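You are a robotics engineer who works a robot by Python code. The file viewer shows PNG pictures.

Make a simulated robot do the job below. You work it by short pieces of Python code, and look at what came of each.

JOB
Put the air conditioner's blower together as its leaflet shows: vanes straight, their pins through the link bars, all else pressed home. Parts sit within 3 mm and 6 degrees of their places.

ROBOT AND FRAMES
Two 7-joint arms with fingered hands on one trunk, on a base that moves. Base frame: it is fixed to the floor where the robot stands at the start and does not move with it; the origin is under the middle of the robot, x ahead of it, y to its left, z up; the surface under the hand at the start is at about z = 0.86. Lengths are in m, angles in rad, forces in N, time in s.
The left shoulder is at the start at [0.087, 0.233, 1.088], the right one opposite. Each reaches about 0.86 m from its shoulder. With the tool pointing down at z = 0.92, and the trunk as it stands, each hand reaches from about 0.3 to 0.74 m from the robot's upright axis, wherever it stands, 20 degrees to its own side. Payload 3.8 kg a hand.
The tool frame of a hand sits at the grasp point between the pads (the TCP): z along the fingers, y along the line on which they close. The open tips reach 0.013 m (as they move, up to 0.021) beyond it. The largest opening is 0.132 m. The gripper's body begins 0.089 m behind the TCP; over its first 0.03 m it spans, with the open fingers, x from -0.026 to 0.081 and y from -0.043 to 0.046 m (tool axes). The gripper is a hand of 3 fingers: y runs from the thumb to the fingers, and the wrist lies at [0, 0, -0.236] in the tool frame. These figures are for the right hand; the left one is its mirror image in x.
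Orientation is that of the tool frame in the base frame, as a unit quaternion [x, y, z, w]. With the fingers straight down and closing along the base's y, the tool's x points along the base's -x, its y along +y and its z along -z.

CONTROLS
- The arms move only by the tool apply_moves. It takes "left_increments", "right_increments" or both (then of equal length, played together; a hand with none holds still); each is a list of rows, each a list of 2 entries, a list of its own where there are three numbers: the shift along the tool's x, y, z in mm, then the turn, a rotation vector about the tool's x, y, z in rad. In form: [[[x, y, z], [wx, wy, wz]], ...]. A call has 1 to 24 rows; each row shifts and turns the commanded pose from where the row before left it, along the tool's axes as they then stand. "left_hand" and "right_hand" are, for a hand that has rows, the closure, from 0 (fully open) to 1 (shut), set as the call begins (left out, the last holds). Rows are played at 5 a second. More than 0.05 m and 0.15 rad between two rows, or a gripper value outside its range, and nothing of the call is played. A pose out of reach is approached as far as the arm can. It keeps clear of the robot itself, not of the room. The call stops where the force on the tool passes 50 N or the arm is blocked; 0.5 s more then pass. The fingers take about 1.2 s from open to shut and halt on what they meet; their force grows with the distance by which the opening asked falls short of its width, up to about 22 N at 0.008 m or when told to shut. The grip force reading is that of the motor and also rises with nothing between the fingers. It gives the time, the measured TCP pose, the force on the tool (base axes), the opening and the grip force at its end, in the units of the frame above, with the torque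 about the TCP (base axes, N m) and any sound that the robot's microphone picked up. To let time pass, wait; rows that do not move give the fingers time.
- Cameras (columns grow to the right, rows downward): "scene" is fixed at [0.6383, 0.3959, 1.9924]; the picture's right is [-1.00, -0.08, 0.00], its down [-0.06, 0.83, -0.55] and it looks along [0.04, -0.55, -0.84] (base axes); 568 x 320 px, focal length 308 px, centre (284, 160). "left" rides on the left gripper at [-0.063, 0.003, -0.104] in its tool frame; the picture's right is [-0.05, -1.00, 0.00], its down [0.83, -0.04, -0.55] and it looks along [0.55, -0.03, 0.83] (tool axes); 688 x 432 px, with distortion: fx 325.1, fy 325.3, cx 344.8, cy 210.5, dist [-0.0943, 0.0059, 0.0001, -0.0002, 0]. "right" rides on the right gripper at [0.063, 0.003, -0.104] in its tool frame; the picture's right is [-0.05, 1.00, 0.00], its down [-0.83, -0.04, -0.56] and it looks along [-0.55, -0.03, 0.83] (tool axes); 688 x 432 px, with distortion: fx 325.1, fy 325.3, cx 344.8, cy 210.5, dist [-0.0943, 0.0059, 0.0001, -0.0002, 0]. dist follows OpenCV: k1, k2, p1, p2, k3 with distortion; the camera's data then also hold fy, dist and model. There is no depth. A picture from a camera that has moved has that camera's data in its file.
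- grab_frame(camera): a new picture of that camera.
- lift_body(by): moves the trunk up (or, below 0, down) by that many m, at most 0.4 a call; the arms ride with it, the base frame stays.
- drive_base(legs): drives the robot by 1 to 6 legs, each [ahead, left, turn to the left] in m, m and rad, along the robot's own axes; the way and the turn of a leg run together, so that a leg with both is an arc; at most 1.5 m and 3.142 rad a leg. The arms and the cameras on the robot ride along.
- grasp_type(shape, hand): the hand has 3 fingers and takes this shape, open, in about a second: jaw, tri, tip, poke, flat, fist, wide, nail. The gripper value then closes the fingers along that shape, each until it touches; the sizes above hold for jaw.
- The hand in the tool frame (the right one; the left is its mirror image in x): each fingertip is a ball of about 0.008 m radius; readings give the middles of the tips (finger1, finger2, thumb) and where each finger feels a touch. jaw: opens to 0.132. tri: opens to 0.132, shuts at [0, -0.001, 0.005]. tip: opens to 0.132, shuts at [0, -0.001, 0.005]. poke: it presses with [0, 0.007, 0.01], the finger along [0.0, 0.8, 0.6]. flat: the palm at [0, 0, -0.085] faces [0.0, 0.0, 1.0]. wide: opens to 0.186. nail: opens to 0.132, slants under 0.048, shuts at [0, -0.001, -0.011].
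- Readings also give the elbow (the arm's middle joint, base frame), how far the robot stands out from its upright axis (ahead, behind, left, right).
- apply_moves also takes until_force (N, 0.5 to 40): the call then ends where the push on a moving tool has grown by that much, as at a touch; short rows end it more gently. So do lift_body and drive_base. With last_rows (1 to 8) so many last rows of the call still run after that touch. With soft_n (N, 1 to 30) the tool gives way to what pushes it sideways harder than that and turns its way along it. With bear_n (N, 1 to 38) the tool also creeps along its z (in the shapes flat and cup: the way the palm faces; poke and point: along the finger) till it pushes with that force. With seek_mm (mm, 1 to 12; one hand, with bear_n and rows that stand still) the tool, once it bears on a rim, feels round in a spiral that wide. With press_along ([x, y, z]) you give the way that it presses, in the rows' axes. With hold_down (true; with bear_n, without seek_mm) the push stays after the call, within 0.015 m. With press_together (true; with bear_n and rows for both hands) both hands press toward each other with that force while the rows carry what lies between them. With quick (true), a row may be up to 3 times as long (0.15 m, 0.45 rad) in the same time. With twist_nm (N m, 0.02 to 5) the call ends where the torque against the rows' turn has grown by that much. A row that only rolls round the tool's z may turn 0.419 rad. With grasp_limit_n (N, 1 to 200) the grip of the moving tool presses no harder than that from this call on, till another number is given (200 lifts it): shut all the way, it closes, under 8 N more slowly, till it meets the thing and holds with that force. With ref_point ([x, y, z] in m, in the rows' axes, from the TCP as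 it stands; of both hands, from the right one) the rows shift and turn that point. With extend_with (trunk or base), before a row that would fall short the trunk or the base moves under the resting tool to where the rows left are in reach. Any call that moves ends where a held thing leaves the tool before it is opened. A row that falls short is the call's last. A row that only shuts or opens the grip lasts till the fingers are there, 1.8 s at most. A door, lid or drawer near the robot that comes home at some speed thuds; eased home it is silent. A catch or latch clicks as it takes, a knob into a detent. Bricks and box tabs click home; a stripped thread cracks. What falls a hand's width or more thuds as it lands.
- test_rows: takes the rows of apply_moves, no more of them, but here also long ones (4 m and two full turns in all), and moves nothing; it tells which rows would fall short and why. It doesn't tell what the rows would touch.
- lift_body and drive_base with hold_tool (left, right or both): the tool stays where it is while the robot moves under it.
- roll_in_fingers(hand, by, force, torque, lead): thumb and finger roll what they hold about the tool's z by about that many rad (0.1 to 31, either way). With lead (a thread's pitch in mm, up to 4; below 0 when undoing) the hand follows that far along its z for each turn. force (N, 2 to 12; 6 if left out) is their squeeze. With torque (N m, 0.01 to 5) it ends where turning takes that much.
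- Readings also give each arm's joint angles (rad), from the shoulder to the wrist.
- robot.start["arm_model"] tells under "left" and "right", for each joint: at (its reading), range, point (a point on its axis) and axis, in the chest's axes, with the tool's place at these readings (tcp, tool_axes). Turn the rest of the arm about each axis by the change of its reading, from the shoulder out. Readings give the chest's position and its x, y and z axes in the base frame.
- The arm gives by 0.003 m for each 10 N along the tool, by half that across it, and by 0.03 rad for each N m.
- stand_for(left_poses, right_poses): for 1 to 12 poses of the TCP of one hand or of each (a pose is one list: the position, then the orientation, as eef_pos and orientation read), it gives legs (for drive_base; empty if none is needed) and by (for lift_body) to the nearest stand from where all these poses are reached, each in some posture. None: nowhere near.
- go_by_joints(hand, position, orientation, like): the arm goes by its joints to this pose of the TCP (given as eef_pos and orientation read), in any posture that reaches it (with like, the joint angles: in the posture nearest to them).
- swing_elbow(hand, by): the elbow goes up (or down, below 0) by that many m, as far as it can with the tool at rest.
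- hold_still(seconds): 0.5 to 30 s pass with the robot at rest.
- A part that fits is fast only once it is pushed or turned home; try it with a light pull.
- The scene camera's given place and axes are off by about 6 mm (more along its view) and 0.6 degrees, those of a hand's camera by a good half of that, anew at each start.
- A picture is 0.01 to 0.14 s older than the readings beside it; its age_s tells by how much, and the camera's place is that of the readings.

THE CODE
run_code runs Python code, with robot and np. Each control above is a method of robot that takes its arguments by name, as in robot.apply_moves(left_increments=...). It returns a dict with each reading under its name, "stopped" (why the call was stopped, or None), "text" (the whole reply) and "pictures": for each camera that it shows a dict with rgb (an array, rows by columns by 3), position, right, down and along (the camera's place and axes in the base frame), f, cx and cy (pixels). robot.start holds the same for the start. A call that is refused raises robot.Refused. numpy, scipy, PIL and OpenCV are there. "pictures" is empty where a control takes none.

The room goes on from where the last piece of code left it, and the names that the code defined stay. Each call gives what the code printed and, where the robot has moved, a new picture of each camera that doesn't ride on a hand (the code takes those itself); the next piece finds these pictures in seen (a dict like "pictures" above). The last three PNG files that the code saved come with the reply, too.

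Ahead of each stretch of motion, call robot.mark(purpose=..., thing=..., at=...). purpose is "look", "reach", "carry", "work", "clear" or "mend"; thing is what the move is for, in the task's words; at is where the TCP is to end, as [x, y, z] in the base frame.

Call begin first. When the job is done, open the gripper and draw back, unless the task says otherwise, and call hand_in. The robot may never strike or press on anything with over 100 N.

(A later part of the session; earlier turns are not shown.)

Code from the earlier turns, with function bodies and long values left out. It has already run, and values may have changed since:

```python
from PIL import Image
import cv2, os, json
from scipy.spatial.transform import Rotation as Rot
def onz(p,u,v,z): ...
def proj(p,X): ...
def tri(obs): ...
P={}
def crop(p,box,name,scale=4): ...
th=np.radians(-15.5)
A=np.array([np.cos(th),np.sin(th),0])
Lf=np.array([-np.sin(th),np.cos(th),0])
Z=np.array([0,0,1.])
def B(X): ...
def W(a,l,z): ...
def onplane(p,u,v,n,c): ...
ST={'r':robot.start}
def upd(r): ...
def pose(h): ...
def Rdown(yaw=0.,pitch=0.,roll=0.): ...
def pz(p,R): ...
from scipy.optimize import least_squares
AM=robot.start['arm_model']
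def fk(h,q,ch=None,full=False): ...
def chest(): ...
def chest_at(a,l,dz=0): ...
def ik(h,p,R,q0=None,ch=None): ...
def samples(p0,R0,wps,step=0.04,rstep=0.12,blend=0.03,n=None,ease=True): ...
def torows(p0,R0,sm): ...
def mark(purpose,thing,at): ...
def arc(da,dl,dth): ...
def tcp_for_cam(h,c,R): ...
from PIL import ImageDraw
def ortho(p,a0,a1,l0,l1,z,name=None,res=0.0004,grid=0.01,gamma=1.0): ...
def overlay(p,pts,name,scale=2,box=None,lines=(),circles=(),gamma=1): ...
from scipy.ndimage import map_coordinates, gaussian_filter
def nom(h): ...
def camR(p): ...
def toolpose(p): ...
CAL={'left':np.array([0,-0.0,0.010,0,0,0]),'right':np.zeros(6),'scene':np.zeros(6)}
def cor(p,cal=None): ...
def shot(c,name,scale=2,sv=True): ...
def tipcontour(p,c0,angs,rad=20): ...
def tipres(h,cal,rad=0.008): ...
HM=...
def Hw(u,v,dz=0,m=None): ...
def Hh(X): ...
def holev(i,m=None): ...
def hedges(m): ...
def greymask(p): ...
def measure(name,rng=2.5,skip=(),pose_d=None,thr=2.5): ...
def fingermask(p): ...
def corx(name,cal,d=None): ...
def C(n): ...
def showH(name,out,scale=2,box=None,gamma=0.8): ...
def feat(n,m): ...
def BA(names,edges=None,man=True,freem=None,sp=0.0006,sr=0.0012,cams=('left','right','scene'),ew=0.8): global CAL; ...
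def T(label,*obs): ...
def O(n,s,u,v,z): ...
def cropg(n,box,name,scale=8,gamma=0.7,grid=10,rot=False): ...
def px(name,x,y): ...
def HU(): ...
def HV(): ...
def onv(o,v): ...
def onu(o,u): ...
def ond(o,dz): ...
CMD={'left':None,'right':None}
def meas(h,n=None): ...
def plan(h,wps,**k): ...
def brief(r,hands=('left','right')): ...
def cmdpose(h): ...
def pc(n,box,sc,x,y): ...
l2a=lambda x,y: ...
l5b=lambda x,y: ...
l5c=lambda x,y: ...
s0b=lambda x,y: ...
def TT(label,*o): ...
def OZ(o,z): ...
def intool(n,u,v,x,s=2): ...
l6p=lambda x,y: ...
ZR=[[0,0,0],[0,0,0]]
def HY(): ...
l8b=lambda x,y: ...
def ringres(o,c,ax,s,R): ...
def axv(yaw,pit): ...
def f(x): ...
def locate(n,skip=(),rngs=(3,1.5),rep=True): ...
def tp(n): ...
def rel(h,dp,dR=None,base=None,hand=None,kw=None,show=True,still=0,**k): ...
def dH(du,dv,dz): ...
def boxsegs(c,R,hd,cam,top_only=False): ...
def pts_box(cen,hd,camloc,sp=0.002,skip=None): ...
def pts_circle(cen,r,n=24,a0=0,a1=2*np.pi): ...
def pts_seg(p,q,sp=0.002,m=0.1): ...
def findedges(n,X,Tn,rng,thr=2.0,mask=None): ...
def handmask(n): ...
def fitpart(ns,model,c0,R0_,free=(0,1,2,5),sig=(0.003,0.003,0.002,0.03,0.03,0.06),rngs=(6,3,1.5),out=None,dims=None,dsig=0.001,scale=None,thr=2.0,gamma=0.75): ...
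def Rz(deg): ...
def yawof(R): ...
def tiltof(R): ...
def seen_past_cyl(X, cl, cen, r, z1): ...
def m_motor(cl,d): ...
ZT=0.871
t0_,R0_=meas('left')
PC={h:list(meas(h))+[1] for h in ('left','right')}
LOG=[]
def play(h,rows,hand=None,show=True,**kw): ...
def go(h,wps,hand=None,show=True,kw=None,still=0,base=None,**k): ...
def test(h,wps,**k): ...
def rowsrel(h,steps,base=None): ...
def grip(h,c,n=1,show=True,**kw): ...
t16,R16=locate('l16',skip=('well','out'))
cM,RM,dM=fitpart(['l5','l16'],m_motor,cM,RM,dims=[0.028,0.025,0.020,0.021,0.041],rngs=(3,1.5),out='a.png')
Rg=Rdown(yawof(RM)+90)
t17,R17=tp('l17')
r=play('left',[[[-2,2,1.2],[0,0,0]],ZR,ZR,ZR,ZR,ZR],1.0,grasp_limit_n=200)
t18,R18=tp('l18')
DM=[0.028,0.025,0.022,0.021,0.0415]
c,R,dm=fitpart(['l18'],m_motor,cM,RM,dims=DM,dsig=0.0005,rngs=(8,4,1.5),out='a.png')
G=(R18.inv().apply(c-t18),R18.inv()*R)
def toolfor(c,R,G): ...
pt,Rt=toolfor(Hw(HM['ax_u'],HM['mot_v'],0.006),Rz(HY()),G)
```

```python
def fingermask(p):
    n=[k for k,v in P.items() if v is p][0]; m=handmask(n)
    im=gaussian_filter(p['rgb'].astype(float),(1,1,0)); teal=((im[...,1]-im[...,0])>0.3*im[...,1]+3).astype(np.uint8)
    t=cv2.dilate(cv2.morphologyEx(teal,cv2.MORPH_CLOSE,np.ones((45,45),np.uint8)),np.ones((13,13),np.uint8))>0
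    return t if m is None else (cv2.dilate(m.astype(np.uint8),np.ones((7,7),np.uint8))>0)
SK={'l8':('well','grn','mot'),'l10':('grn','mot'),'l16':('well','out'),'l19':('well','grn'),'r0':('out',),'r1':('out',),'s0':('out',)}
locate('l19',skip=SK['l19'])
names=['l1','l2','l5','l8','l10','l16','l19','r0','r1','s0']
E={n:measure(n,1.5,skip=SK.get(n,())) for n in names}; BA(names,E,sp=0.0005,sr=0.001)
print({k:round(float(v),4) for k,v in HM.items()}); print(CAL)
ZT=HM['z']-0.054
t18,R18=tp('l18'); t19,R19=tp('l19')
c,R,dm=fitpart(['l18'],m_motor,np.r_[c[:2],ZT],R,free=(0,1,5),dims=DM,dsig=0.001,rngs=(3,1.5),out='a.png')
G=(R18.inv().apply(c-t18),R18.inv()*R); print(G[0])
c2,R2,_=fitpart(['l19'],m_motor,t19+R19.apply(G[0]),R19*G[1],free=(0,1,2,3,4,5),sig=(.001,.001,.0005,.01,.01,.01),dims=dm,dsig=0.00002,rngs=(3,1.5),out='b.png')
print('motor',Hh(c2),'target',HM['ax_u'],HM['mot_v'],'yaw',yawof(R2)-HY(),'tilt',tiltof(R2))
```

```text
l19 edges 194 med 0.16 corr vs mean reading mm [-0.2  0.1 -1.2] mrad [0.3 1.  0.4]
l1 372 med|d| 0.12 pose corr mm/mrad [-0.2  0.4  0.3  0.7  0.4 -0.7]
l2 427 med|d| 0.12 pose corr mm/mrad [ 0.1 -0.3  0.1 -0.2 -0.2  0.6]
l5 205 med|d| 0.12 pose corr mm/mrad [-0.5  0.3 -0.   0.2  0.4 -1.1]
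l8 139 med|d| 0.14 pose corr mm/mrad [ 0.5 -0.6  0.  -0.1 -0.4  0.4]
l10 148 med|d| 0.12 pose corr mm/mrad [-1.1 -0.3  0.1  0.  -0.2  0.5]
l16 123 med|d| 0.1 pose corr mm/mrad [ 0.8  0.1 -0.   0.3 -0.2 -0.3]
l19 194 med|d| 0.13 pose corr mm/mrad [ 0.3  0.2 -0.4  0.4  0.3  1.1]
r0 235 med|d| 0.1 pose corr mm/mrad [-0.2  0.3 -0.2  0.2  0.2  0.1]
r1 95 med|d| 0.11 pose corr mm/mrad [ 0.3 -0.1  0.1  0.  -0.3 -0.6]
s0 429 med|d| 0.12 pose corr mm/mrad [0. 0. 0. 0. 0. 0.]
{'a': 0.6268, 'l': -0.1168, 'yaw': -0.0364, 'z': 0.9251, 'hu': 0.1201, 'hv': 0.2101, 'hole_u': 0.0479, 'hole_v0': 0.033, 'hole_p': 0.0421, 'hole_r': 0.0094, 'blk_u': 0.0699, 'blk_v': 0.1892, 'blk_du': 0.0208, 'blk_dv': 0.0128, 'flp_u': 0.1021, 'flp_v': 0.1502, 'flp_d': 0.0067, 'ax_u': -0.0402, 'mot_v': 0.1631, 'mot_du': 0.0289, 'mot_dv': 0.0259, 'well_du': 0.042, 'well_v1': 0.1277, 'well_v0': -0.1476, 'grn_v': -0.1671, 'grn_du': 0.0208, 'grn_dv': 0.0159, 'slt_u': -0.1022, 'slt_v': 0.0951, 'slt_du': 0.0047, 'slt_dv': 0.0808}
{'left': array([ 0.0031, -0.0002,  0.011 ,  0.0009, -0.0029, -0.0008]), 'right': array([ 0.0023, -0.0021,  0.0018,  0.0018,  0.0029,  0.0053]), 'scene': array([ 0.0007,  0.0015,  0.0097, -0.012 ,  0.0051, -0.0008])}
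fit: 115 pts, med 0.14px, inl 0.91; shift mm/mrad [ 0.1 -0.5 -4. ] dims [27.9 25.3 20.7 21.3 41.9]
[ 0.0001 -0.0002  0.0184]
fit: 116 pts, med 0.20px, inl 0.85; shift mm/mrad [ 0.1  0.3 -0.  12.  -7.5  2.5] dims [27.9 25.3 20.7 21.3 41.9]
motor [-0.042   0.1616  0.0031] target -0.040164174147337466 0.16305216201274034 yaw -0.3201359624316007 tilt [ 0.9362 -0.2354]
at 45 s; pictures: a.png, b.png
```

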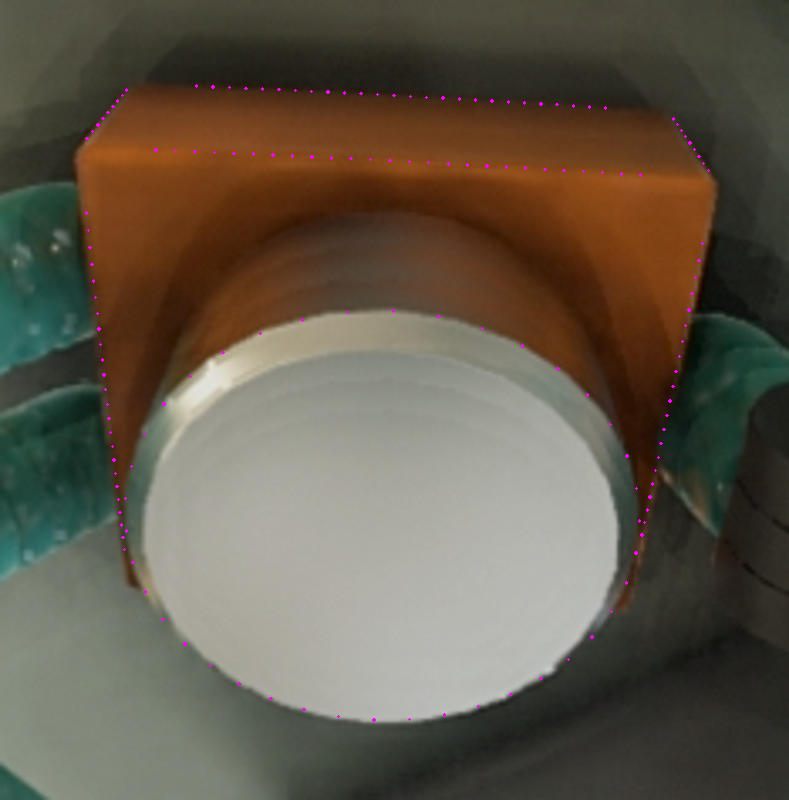

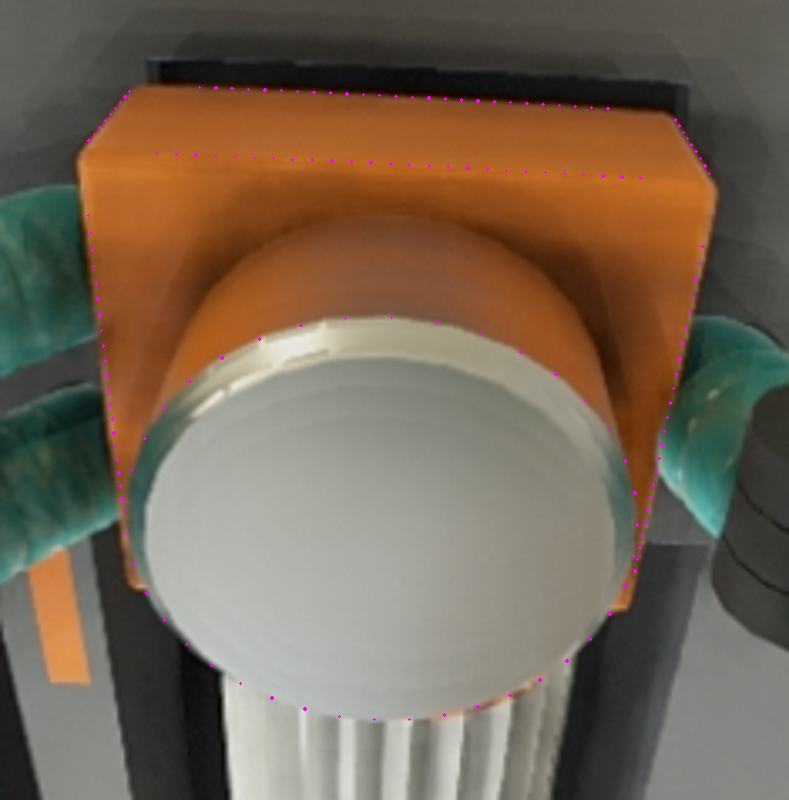

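```python
G=(R19.inv().apply(c2-t19),R19.inv()*R2); NP={'l':20,'r':2,'s':3}
def snap(h,skip=(),sv=False,loc=True,rep=False,scale=2):
    n=h[0]+str(NP[h[0]]); NP[h[0]]+=1; shot(h,n,scale=scale,sv=sv)
    if h=='scene': return n
    if loc: locate(n,skip=skip,rep=rep)
    else: tp(n)
    return n
def held(n,G):
    t,R=tp(n); return t+R.apply(G[0]),R*G[1]
def nudge(h,d,yaw=0.,about=None,n=1,hand=None,show=False,tilt=None,**kw):
    """small shift (base axes) and turn (deg about z) of the commanded pose"""
    p0,R0=PC[h][:2]; w=np.radians(yaw)*Z+(0 if tilt is None else np.radians(tilt[0]*A+tilt[1]*Lf)); dR=Rot.from_rotvec(w)
    p1=p0+d+(0 if about is None else dR.apply(-about)+about)
    return play(h,torows(p0,R0,samples(p0,R0,[(p1,dR*R0)],n=n,ease=False,blend=0)),hand,show,**kw)
def down(h,dist,force,step=0.002,first=None,show=True,**kw):
    k=int(np.ceil(dist/step-1e-6)); st=[np.array([0,0,-dist/k])]*k
    if first is not None: st=[first]+st
    return play(h,rowsrel(h,st),show=show,until_force=force,**kw)
e=np.array([HM['ax_u'],HM['mot_v'],0.002])-Hh(c2)
nudge('left',dH(*e),yaw=0.3,n=2)
n=snap('left',skip=('well','grn')); c,R=held(n,G); print('motor',Hh(c),yawof(R)-HY())
e=np.array([HM['ax_u'],HM['mot_v'],0])-Hh(c)
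r=down('left',0.009,6,first=dH(e[0]*0.8,e[1]*0.8,-0.0005))
n=snap('left',skip=('well','grn'),sv=True); c,R=held(n,G); print('motor',Hh(c),yawof(R)-HY())
```

```text
motor [-0.0405  0.1636  0.0028] 0.1850287459870219
t=48.0 stopped=stopped in row 6 (left hand): the force on the tool changed by as much as was asked; the commanded pose now lies on the row's line, as far along as the tool got
 left: B=[0.593  0.0473 0.9399] H=[-0.0397  0.1628  0.0148] ypr=[88.09  0.64  0.1 ] F=[-2.4 -0.8 -1.5] M=[-0.01  0.02 -0.02] w=0.0504 g=21.6 q=[ 2.26  1.34 -1.52  2.1  -1.24  1.48  1.18]
   meas-cmd mm [-1.5 -0.7  2.4] deg [ 0.24  0.28 -0.  ]
 left_touch: [[-0.0118, 0.0276, 0.0054], [0.0116, 0.0294, 0.0063], [-0.0002, -0.0286, 0.0039]] | stopped in row 6 (left hand): the force on the tool changed by as much as was asked; the commanded pose now lies on the row's line, as far along as the tool got
motor [-0.0395  0.1628 -0.004 ] 0.14579745443878167
at 48 s; pictures: scene, l21.png
```

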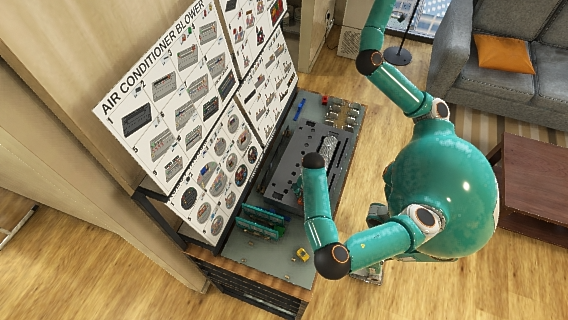

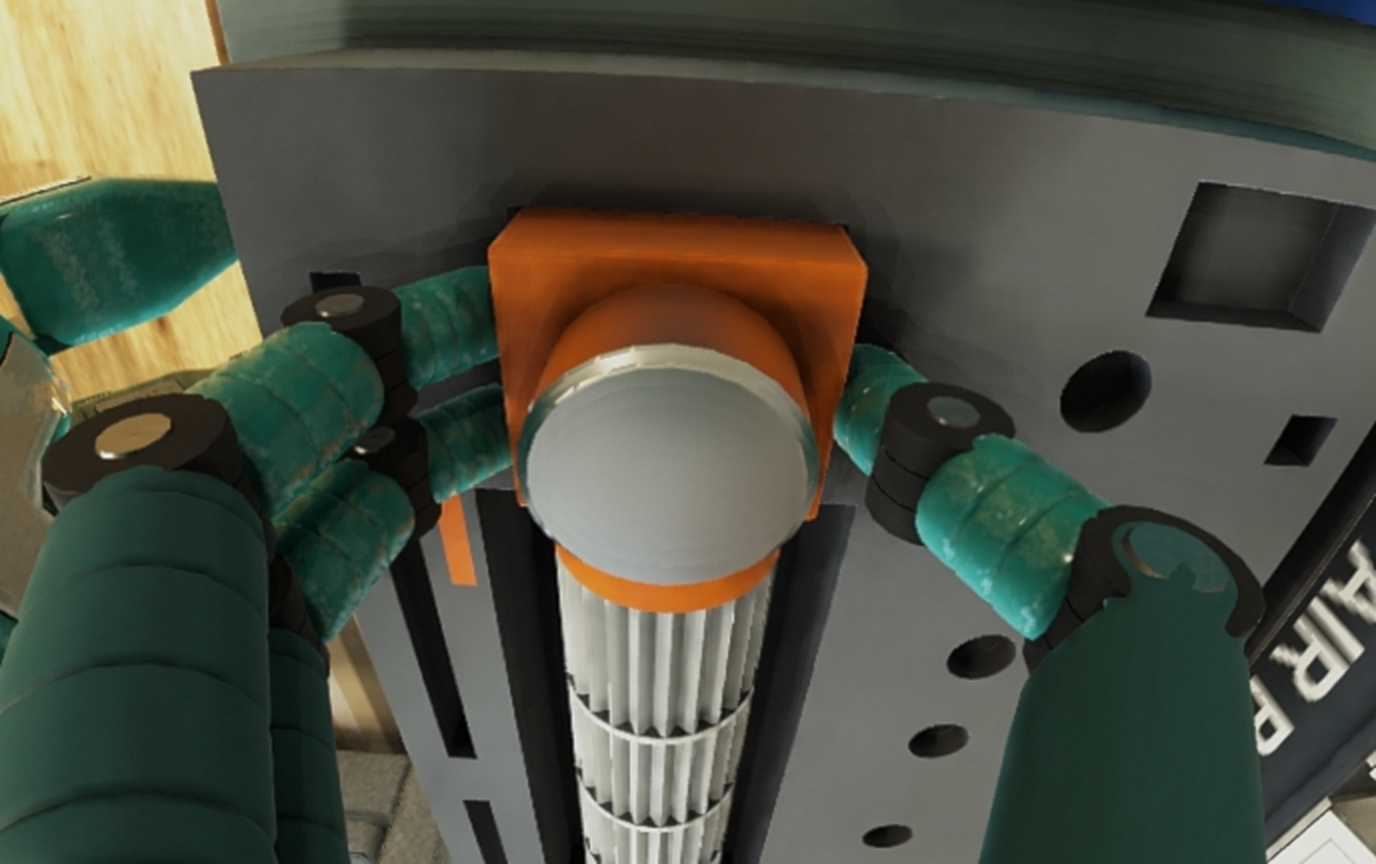

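```python
mark('work','motor (orange)',pose('left')[0]-[0,0,0.001])
r=down('left',0.014,22,step=0.002)
n=snap('left',skip=('well','grn')); c,R=held(n,G); print('motor',Hh(c),yawof(R)-HY())
r=play('left',rowsrel('left',[dH(0,0,0.001)]*4)+[ZR]*3)
n=snap('left',skip=('well','grn'),sv=True); c,R=held(n,G); print('motor',Hh(c),yawof(R)-HY())
```

```text
t=49.9 stopped=stopped in row 7 (left hand): the force on the tool changed by as much as was asked; the commanded pose now lies on the row's line, as far along as the tool got
 left: B=[0.5936 0.0472 0.9395] H=[-0.0392  0.1627  0.0144] ypr=[88.09  0.62  0.26] F=[-1.  -0.2  1.2] M=[-0.03  0.13  0.03] w=0.0508 g=22.2 q=[ 2.25  1.34 -1.52  2.1  -1.24  1.49  1.18]
   meas-cmd mm [ 0.5 -0.1 13.6] deg [ 0.22  0.44 -0.  ]
 left_touch: [[-0.0123, 0.0293, 0.0051], [0.0122, 0.0296, 0.0068], [-0.0005, -0.0273, 0.0038]] | stopped in row 7 (left hand): the force on the tool changed by as much as was asked; the commanded pose now lies on the row's line, as far along as the tool got
motor [-0.039   0.1627 -0.0044] 0.121708279510371
t=51.4 stopped=None
 left: B=[0.5942 0.0466 0.942 ] H=[-0.0385  0.1621  0.0169] ypr=[88.09  0.73  0.03] F=[-0.3  0.4 -1.8] M=[ 0.02 -0.01  0.  ] w=0.0507 g=21.6 q=[ 2.25  1.34 -1.51  2.1  -1.24  1.49  1.18]
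   meas-cmd mm [ 0.6 -0.7 -1.5] deg [ 0.33  0.21 -0.  ]
 left_mean force: [-0.15, -0.04, -2.31] | left_touch: [[-0.0115, 0.0298, 0.0047], [0.0117, 0.0292, 0.0048], [-0.0004, -0.0271, 0.003]] | right_mean force: [0.3, 0.13, 0.25]
motor [-0.0396  0.1627 -0.0016] 0.17228876551836425
at 51 s; pictures: scene, l23.png
```

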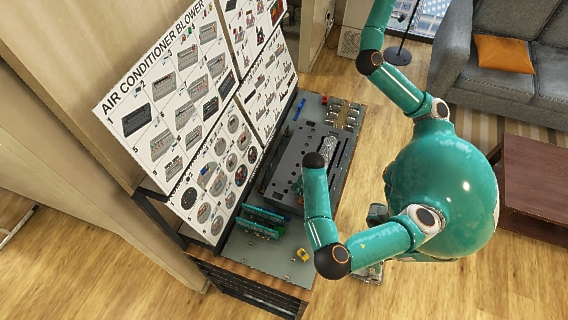

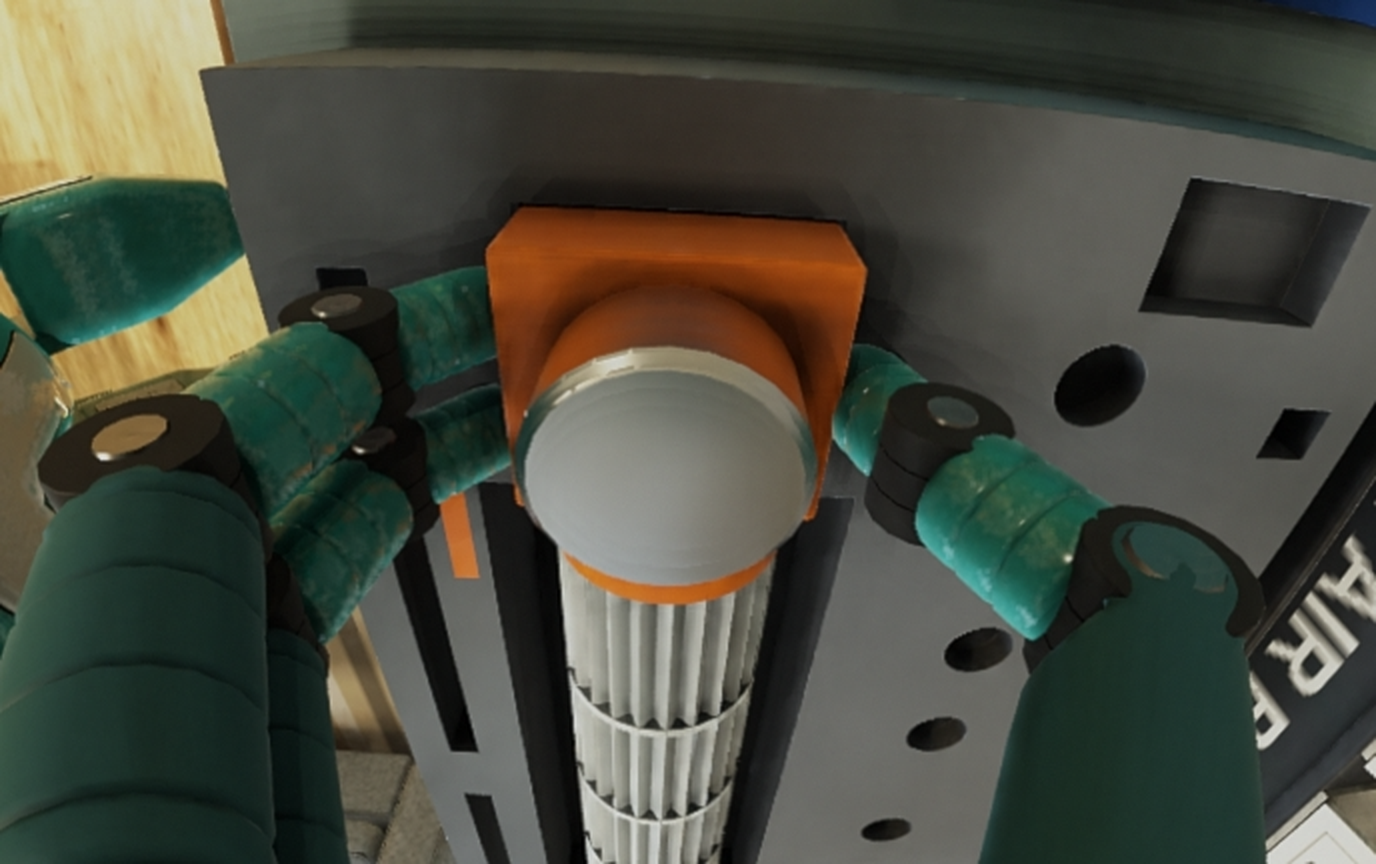

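```python
mark('mend','motor (orange)',pose('left')[0]+[0,0,0.014])
play('left',rowsrel('left',[dH(-0.0005,0.0003,-0.0035)]),show=False)
grip('left',0.53,show=False)
nudge('left',dH(0,0,0.017),n=2,tilt=(0,0.5))
r=grip('left',1.0,n=2)
n0=snap('left',skip=('well','grn'),sv=True); print(Hh(tp(n0)[0]))
r=play('left',[ZR]*10,bear_n=30)
n=snap('left',skip=('well','grn'),sv=True); print(Hh(tp(n)[0]))
```

```text
t=55.8 stopped=None
 left: B=[0.5931 0.0465 0.9567] H=[-0.0396  0.162   0.0316] ypr=[88.09  0.59  0.42] F=[ 0.4 -0.5  0.1] M=[-0.02  0.07 -0.02] w=0.0378 g=22.3 q=[ 2.27  1.34 -1.49  2.09 -1.21  1.52  1.17]
   meas-cmd mm [ 0.1 -1.1 -0.3] deg [ 0.2  0.1 -0. ]
 left_mean force: [-0.4, -0.04, 0.04] | left_touch: [[-0.0095, 0.0202, 0.0036], [0.01, 0.0276, 0.0149], [-0.0013, -0.0205, 0.0033]] | right_mean force: [0.04, -0.01, 0.01]
  tips [[-0.0118, 0.0253, 0.0058], [0.0115, 0.0287, 0.0064], [0.0008, -0.0261, 0.0024]]
[-0.0404  0.1619  0.031 ]
t=58.0 stopped=None
 left: B=[0.5924 0.0459 0.9552] H=[-0.0403  0.1613  0.0301] ypr=[88.09  0.47  0.65] F=[-0.3  1.8 28.8] M=[ 0.03  0.56 -0.04] w=0.0389 g=21.8 q=[ 2.26  1.34 -1.49  2.08 -1.21  1.52  1.17]
   meas-cmd mm [-0.7 -1.7 -1.8] deg [ 0.09  0.33 -0.  ]
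 left_mean force: [0.56, 1.82, 24.9] | left_touch: [[-0.0088, 0.0212, 0.0097], [0.0092, 0.027, 0.0132], [-0.0007, -0.0213, 0.0039]] | right_mean force: [-0.16, 0.24, 0.1] | heard: snap
[-0.041   0.1618  0.0289]
at 58 s; pictures: scene, l24.png, l25.png
```

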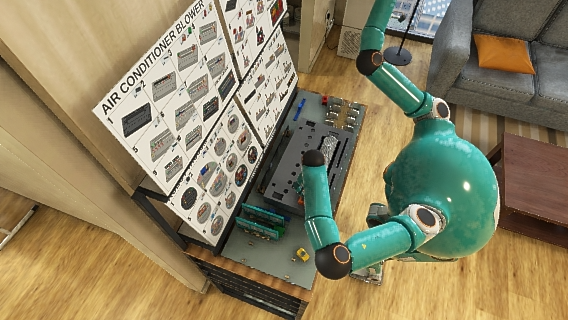

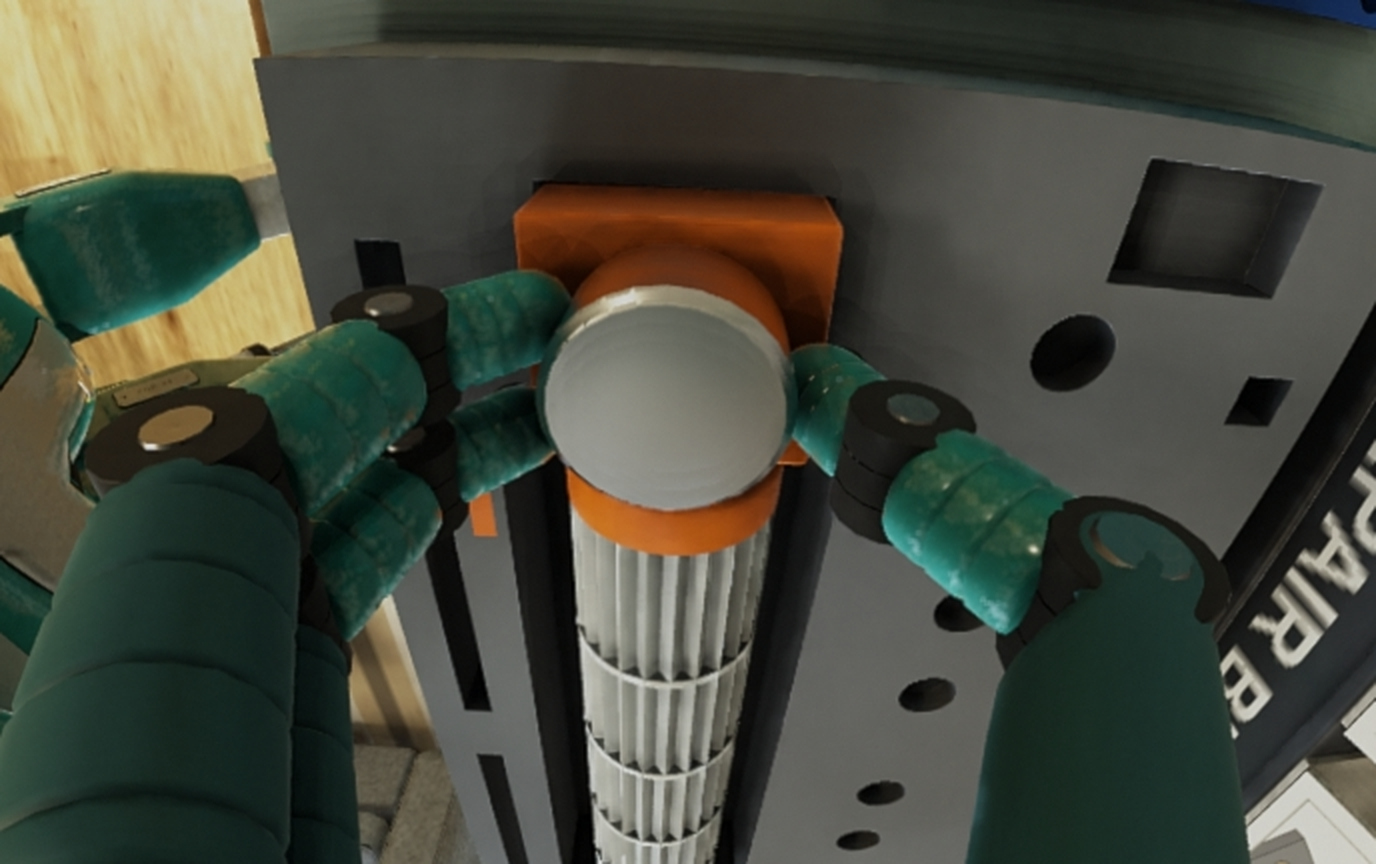

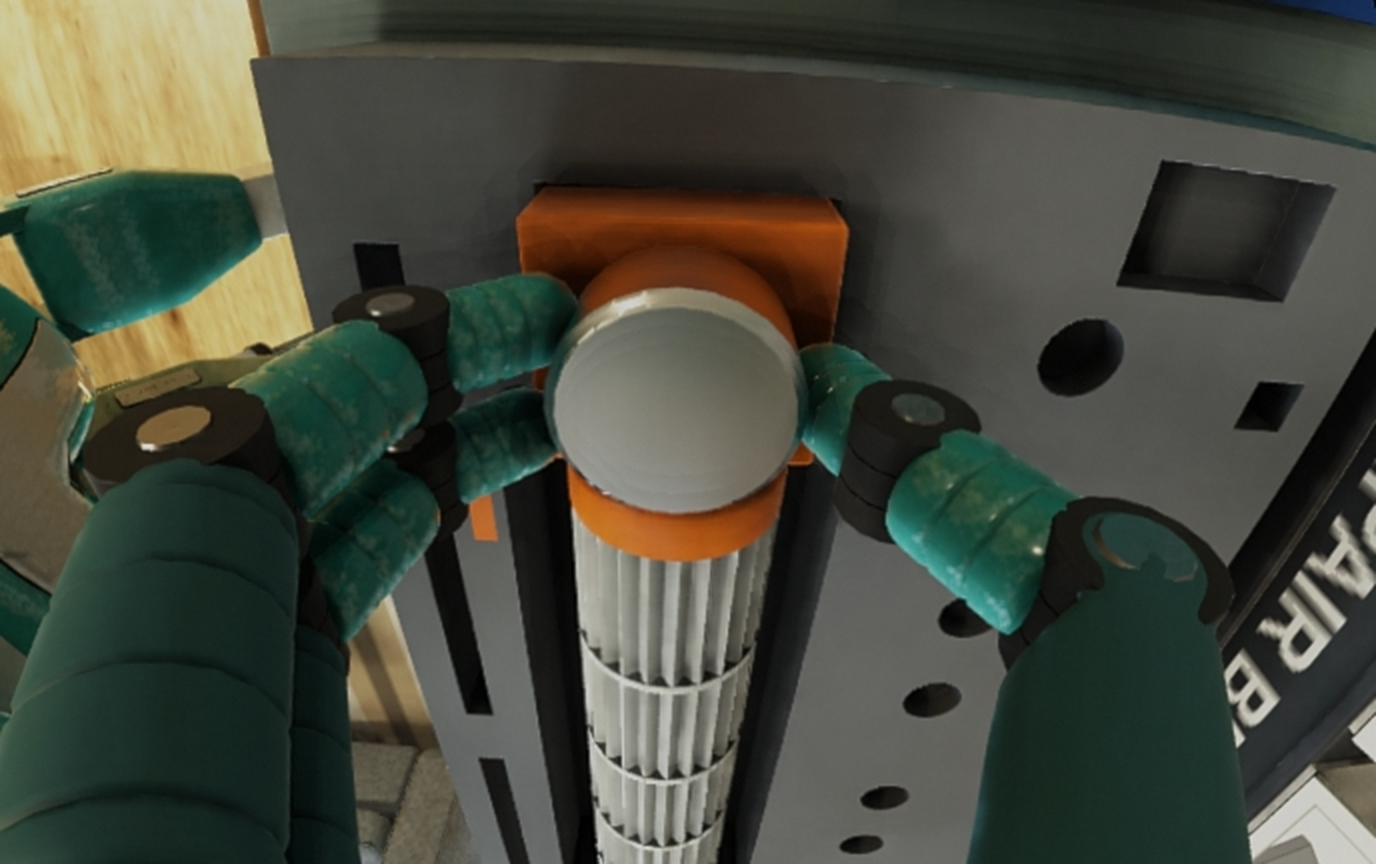

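```python
mark('work','motor (orange)',pose('left')[0]+[0,0,0.002])
r=play('left',rowsrel('left',[dH(0,0,0.0015)]*3)+[ZR]*3)
n=snap('left',skip=('well','grn')); print(Hh(tp(n)[0]))
```

```text
t=59.3 stopped=None
 left: B=[0.5926 0.0459 0.9553] H=[-0.0401  0.1614  0.0302] ypr=[87.93  0.52  0.9 ] F=[ 0.5  1.  21.9] M=[0.11 0.44 0.04] w=0.0389 g=21.9 q=[ 2.26  1.34 -1.48  2.08 -1.21  1.52  1.16]
   meas-cmd mm [ 0.2  0.1 -4.4] deg [ 0.14  0.58 -0.16]
 left_mean force: [1.01, 1.44, 21.73] | left_touch: [[-0.0095, 0.0209, 0.0076], [0.0089, 0.027, 0.0131], [-0.0014, -0.0211, 0.0043]] | right_mean force: [-0.09, -0.2, 0.33]
[-0.0407  0.1618  0.0291]
at 59 s; pictures: scene
```

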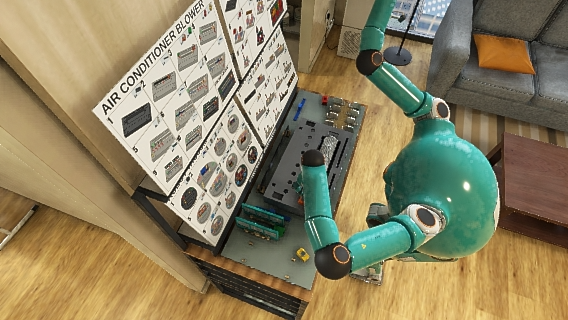

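```python
r=play('left',rowsrel('left',[dH(0,0,0.0055)]*3)+[ZR]*3)
n=snap('left',skip=('well','grn'),sv=True); print(Hh(tp(n)[0]))
```

```text
t=60.8 stopped=None
 left: B=[0.5937 0.048  0.962 ] H=[-0.0391  0.1635  0.0369] ypr=[88.    0.41  0.55] F=[-0.1 -1.  -2.4] M=[0. 0. 0.] w=0.0373 g=22.2 q=[ 2.26  1.34 -1.47  2.08 -1.2   1.54  1.17]
   meas-cmd mm [  1.3   2.1 -14.2] deg [ 0.02  0.24 -0.1 ]
 left_mean force: [0.08, 0.2, -2.34] | left_touch: [[-0.0093, 0.0195, 0.004], [0.0065, 0.028, 0.015], [-0.0013, -0.0198, 0.0049]] | right_mean force: [-0.13, 0.09, -0.02] | heard: pop
[-0.0399  0.162   0.0353]
at 61 s; pictures: scene, l27.png
```

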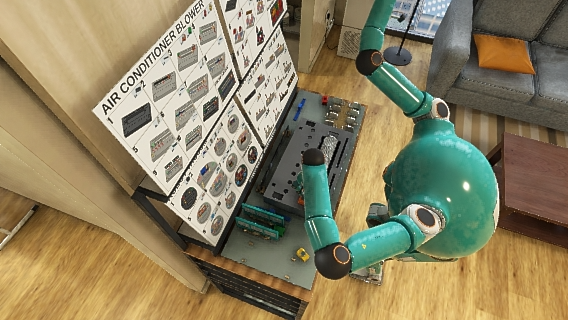

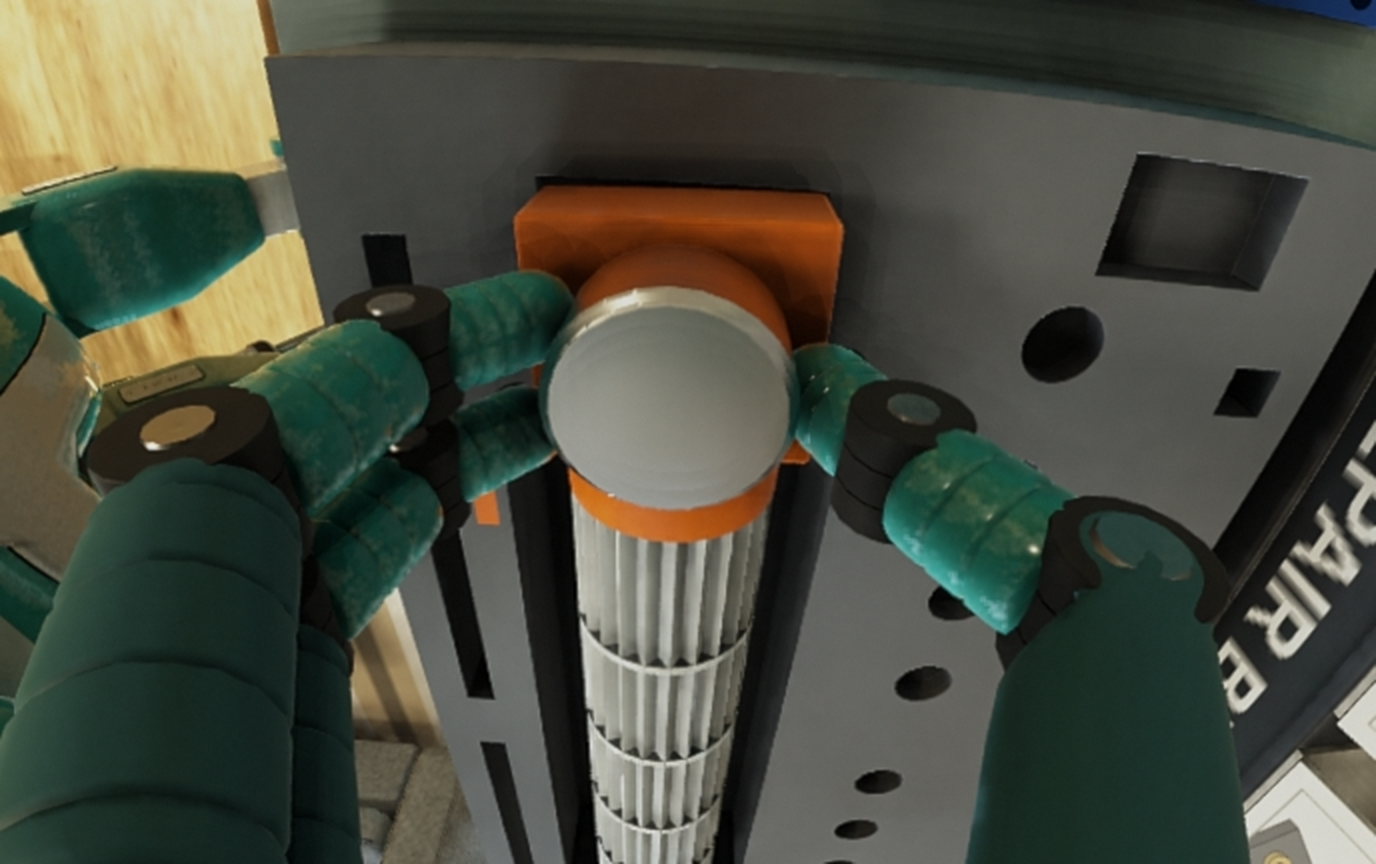

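```python
def play2(rl,rr,hl=None,hr=None,show=True,**kw):
    n=max(len(rl),len(rr)); rl=rl+[ZR]*(n-len(rl)); rr=rr+[ZR]*(n-len(rr)); assert n<=24
    a=dict(left_increments=rl,right_increments=rr)
    if hl is not None: a['left_hand']=float(hl)
    if hr is not None: a['right_hand']=float(hr)
    r=upd(robot.apply_moves(**a,**kw))
    for h,rows in (('left',rl),('right',rr)):
        p,R,k=PC[h]
        for row in rows: p=p+R.apply(np.array(row[0])/1000); R=R*Rot.from_rotvec(row[1])
        pm,Rm=pose(h); CMD[h]=(p,R)
        if r['stopped']: p,R=pm,Rm
        elif np.linalg.norm(r[h+'_ft_force'])<1.8 and sum(np.linalg.norm(x[0]) for x in rows)>25:
            k+=1; g=max(1/k,0.2); p=p+max(g,0.35)*(pm-p); R=Rot.from_rotvec(g*(Rm*R.inv()).as_rotvec())*R
        PC[h]=[p,R,k]
    LOG.append(('both',r['clock'],r['stopped'],r['text']))
    if show: brief(r)
    return r
def prows(h,wps,**k):
    p0,R0=PC[h][:2]; return torows(p0,R0,samples(p0,R0,wps,**k))
def resync(h): PC[h][0]=meas(h)[0]
resync('left')
pf=Hw(HM['ax_u'],-0.012,0.036); Rr=Rdown(HY())
wr=[(W(0.57,-0.30,1.09),Rdown(0)),(pf+[0,0,0.04],Rr),(pf,Rr)]
test('right',wr)
mark('mend','fan wheel',pf-[0,0,0.008])
r=play2(rowsrel('left',[dH(0,0,0.005)]*2),prows('right',wr,blend=0.025),hr=1.0,grasp_limit_n=200)
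n=snap('right',skip=('well','grn','mot'),sv=True,rep=True); print(Hh(tp(n)[0]))
```

```text
16 rows: right hand would fall short: row 9, 10, 11, 12, 13, 14, 15 (row 9: joint 1, 2 at its end (1 is at the shoulder); short by 0.016 m and 0.0 rad; another posture of the arm reaches the last pose; with extend_with the robot looks for a place from which the rows are in reach)
right fingertips at the last pose, as now bent (base frame): [[0.542, -0.205, 0.956], [0.565, -0.213, 0.956], [0.509, -0.351, 0.957]]
t=63.4 stopped=None
 left: B=[0.5938 0.0465 0.973 ] H=[-0.0389  0.162   0.0479] ypr=[88.    0.47  0.65] F=[-0.7  0.  -2.7] M=[-0.06  0.03  0.  ] w=0.0373 g=22.1 q=[ 2.29  1.34 -1.46  2.06 -1.18  1.56  1.16]
   meas-cmd mm [ 0.6 -1.1  1.7] deg [ 0.09  0.33 -0.1 ]
 right: B=[ 0.5697 -0.3251  1.0927] H=[-0.0495 -0.2102  0.1676] ypr=[-0.24 -0.02  0.11] F=[-0.3  0.6 -1.2] M=[ 0.03 -0.   -0.01] w=0.0787 g=0.0 q=[ 2.96 -0.41  1.97  1.93  1.    1.82  0.65]
   meas-cmd mm [ -16.5 -197.7  131.6] deg [0.11 0.01 1.85]
 left_touch: [[-0.0093, 0.0201, 0.0046], [0.0071, 0.0283, 0.0147], [-0.0008, -0.0195, 0.0036]] | right hand out of reach, approached as far as the arm can: row 9 (row 9: joint 1, 2 at its end (1 is at the shoulder); short by 0.018 m and 0.0 rad)
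r2 edges 239 med 0.18 corr vs mean reading mm [-0.4  0.7 -0.9] mrad [-0.4  1.3 -0.5]
[-0.0498 -0.2096  0.1665]
at 64 s; pictures: scene, r2.png
```

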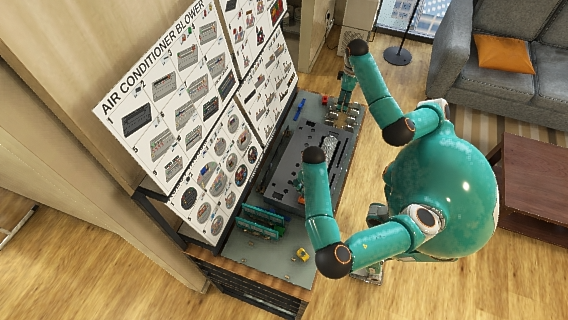

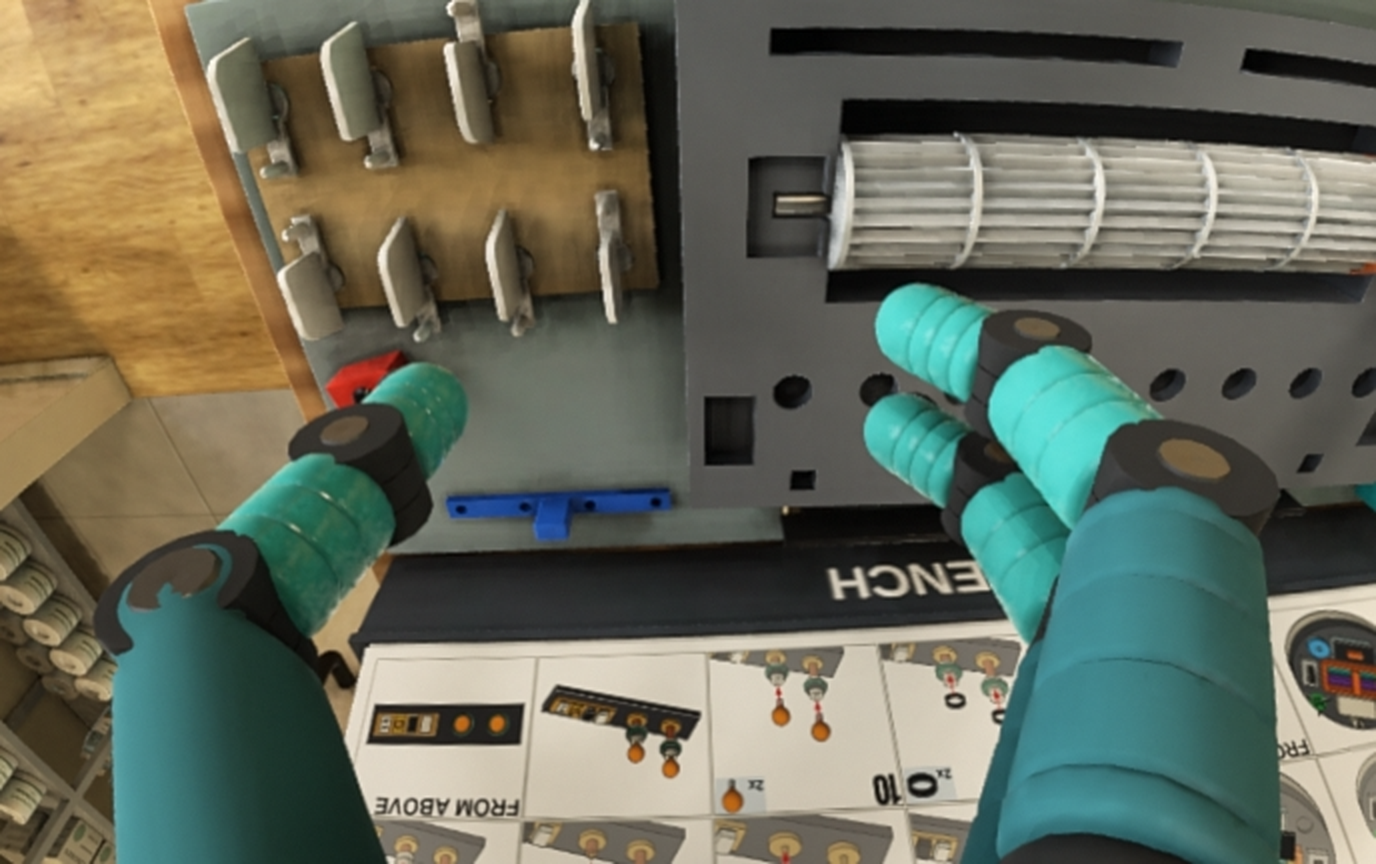

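```python
PC['right']=list(meas('right'))+[1]
q0=np.array(ST['r']['right_joint angles']); tgtp=pf+[0,0,0.06]
q1,e1,e2=ik('right',tgtp,Rr,np.array([2.45,0.95,1.5,1.84,1.12,1.5,0.3])); print(q1,e1,e2)
for s in np.linspace(0,1,6):
    p,R,pts=fk('right',q0+(q1-q0)*s,full=True); print(B(p),B(R[:,2]),'elbow',B(pts[3]),'wrist',B(pts[5]))
p,R,pts=fk('left',ST['r']['left_joint angles'],full=True); print('left',B(p),B(pts[3]),B(pts[5]))
```

```text
[ 2.9371 -0.3714  2.5351  1.3149  1.0829  1.9513  1.4523] 0.018278534892144243 0.3933516440177587
[ 0.5708 -0.3263  1.0928] [-0.0037  0.0015 -0.9999] elbow [ 0.3803 -0.1137  1.2426] wrist [ 0.5716 -0.3267  1.3291]
[ 0.5899 -0.2939  1.0792] [-0.0853  0.0085 -0.9963] elbow [ 0.3842 -0.1146  1.2403] wrist [ 0.6101 -0.296   1.3147]
[ 0.6036 -0.257   1.0638] [-0.1646  0.0145 -0.9862] elbow [ 0.3878 -0.1153  1.2379] wrist [ 0.6425 -0.2605  1.2968]
[ 0.6109 -0.2164  1.048 ] [-0.2409  0.0191 -0.9703] elbow [ 0.391  -0.1157  1.2355] wrist [ 0.6679 -0.2209  1.2773]
[ 0.6112 -0.1731  1.0335] [-0.3138  0.0219 -0.9492] elbow [ 0.3939 -0.1161  1.2329] wrist [ 0.6854 -0.1783  1.2578]
[ 0.6044 -0.1284  1.0217] [-0.3826  0.0227 -0.9236] elbow [ 0.3965 -0.1162  1.2304] wrist [ 0.6949 -0.1338  1.2399]
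left [0.5946 0.0444 0.9719] [0.4624 0.3095 1.2025] [0.5968 0.0424 1.2082]
at 66 s; pictures: none, as the robot has not moved
```

```python
q1,e1,e2=ik('right',tgtp,Rr,np.array([2.45,0.85,-1.5,1.84,-1.12,1.5,0.0])); print(q1,e1,e2)
for s in np.linspace(0,1,9):
    p,R,pts=fk('right',q0+(q1-q0)*s,full=True); print(B(p),B(R[:,2]),'elbow',B(pts[3]),'wrist',B(pts[5]))
# self-motion at the present tool pose
p0_,R0_=pose('right')
for pp in (p0_,W(0.62,-0.30,1.03),W(0.65,-0.3,1.0)):
  print('at',B(pp)); q=q0.copy()
  for q3 in np.arange(1.9,-1.7,-0.4):
    lo,hi=np.array(AM['right']['range']).T
    def f(x):
        p,R=fk('right',x); return np.r_[(p-pp)*10,Rot.from_matrix(R@R0_.as_matrix().T).as_rotvec(),x[2]-q3]
    q=least_squares(f,q).x; print('  ',q,'' if np.all((q>lo)&(q<hi)) else 'LIMIT',B(fk('right',q,full=True)[2][3]))
```

```text
[ 2.9371  0.7069 -2.0731  1.7291 -0.6495  1.1915  2.7619] 7.767140584109016e-06 0.0003688046537042554
[ 0.5708 -0.3263  1.0928] [-0.0037  0.0015 -0.9999] elbow [ 0.3803 -0.1137  1.2426] wrist [ 0.5716 -0.3267  1.3291]
[ 0.5093 -0.4521  1.2252] [ 0.2101 -0.2924 -0.9329] elbow [ 0.3893 -0.1441  1.2801] wrist [ 0.4597 -0.383   1.4457]
[ 0.3574 -0.5201  1.3156] [ 0.1687 -0.5677 -0.8057] elbow [ 0.3932 -0.1739  1.3093] wrist [ 0.3176 -0.386   1.5061]
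[ 0.1776 -0.4892  1.343 ] [-0.0755 -0.69   -0.7198] elbow [ 0.3964 -0.2016  1.3301] wrist [ 0.1954 -0.3262  1.5132]
[ 0.0525 -0.36    1.3114] [-0.3602 -0.5913 -0.7214] elbow [ 0.4026 -0.2283  1.3436] wrist [ 0.1375 -0.2203  1.4819]
[ 0.0464 -0.1839  1.2427] [-0.5112 -0.3259 -0.7952] elbow [ 0.4134 -0.2567  1.3511] wrist [ 0.1671 -0.1068  1.4306]
[ 0.1721 -0.0436  1.1621] [-0.447  -0.0466 -0.8932] elbow [ 0.4282 -0.2902  1.3538] wrist [ 0.2777 -0.0325  1.3732]
[ 0.3815 -0.0146  1.0863] [-0.2249  0.086  -0.9705] elbow [ 0.4435 -0.3315  1.352 ] wrist [ 0.4347 -0.0348  1.3156]
[ 0.5862 -0.1273  1.0211] [-0.0002  0.0001 -0.9999] elbow [ 0.4547 -0.3809  1.3457] wrist [ 0.5863 -0.1273  1.2574]
at [ 0.5697 -0.3251  1.0927]
   [ 2.9136 -0.4294  1.9     1.9394  1.0194  1.8572  0.6209] LIMIT [ 0.3866 -0.1106  1.2305]
   [ 2.6092 -0.4612  1.5     1.9421  1.1076  2.085   0.4837] LIMIT [ 0.4297 -0.1133  1.1716]
   [ 2.3082 -0.393   1.1     1.9367  1.1728  2.3301  0.3447] LIMIT [ 0.4745 -0.1382  1.1162]
   [ 2.0348 -0.1984  0.7     1.9252  1.2067  2.6402  0.1438] LIMIT [ 0.5237 -0.1964  1.0632]
   [ 1.8355  0.1744  0.3     1.9135  0.4768  3.0302 -0.896 ] LIMIT [ 0.5666 -0.31    1.0304]
   [ 1.7883  0.6752 -0.1     1.9102 -1.2031  2.6608 -2.9532] LIMIT [ 0.566  -0.456   1.0599]
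   [ 1.9214  1.0667 -0.5     1.9185 -1.136   2.2529 -3.2227] LIMIT [ 0.5239 -0.5451  1.1312]
   [ 2.1659  1.2732 -0.9     1.9309 -1.047   1.9974 -3.3772] LIMIT [ 0.4819 -0.5763  1.1919]
   [ 2.457   1.3609 -1.3     1.9397 -0.9747  1.8241 -3.4914] LIMIT [ 0.4483 -0.5831  1.2378]
at [ 0.62 -0.3   1.03]
   [ 2.7291 -0.491   1.9     1.877   1.2278  1.826   0.725 ] LIMIT [ 0.4107 -0.1043  1.182 ]
   [ 2.4338 -0.5201  1.5     1.8796  1.3428  2.0556  0.6527] LIMIT [ 0.4399 -0.1102  1.1221]
   [ 2.1422 -0.4576  1.1     1.8743  1.4617  2.2992  0.6028] LIMIT [ 0.4718 -0.135   1.0662]
   [ 1.8798 -0.28    0.7     1.8633  1.649   2.6027  0.5966] LIMIT [ 0.5092 -0.1881  1.0123]
   [1.6921 0.0589 0.3    1.852  2.4839 2.9813 1.1763] LIMIT [ 0.5479 -0.2891  0.9763]
   [ 1.6483  0.5259 -0.1     1.849   4.5583  2.69    2.9341] LIMIT [ 0.5632 -0.4247  1.0003]
   [ 1.7725  0.9198 -0.5     1.8569  4.8641  2.2476  2.9354] LIMIT [ 0.5435 -0.518   1.076 ]
   [ 2.0052  1.1439 -0.9     1.8687  5.0255  1.9435  2.8534] LIMIT [ 0.5141 -0.5543  1.1489]
   [ 2.2862  1.2431 -1.3     1.8773  5.1424  1.7277  2.7671] LIMIT [ 0.4871 -0.5617  1.2071]
at [ 0.65 -0.3   1.  ]
   [ 2.6343 -0.4709  1.9     1.8077  1.3109  1.7878  0.768 ] LIMIT [ 0.4295 -0.1114  1.1652]
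   [ 2.3466 -0.4999  1.5     1.8102  1.4494  2.0213  0.7201] LIMIT [ 0.4531 -0.1186  1.1039]
   [ 2.0628 -0.4379  1.1     1.8051  1.6032  2.2663  0.7076] LIMIT [ 0.4793 -0.1445  1.0467]
   [ 1.8094 -0.2641  0.7     1.7943  1.8636  2.5597  0.7807] LIMIT [ 0.5102 -0.1981  0.9926]
   [1.6306 0.0595 0.3    1.7836 2.7516 2.867  1.4282] LIMIT [ 0.5425 -0.2954  0.9573]
   [ 1.5895  0.4982 -0.1     1.7807  4.2931  2.6511  2.6765] LIMIT [ 0.5577 -0.4221  0.9792]
   [ 1.7068  0.8757 -0.5     1.7882  4.7155  2.2353  2.8123] LIMIT [ 0.5454 -0.5116  1.0523]
   [ 1.9302  1.0985 -0.9     1.7996  4.9177  1.9261  2.7762] LIMIT [ 0.523  -0.5479  1.1266]
   [ 2.2028  1.1996 -1.3     1.8079  5.0584  1.6988  2.7107] LIMIT [ 0.5009 -0.5551  1.1878]
at 66 s; pictures: none, as the robot has not moved
```

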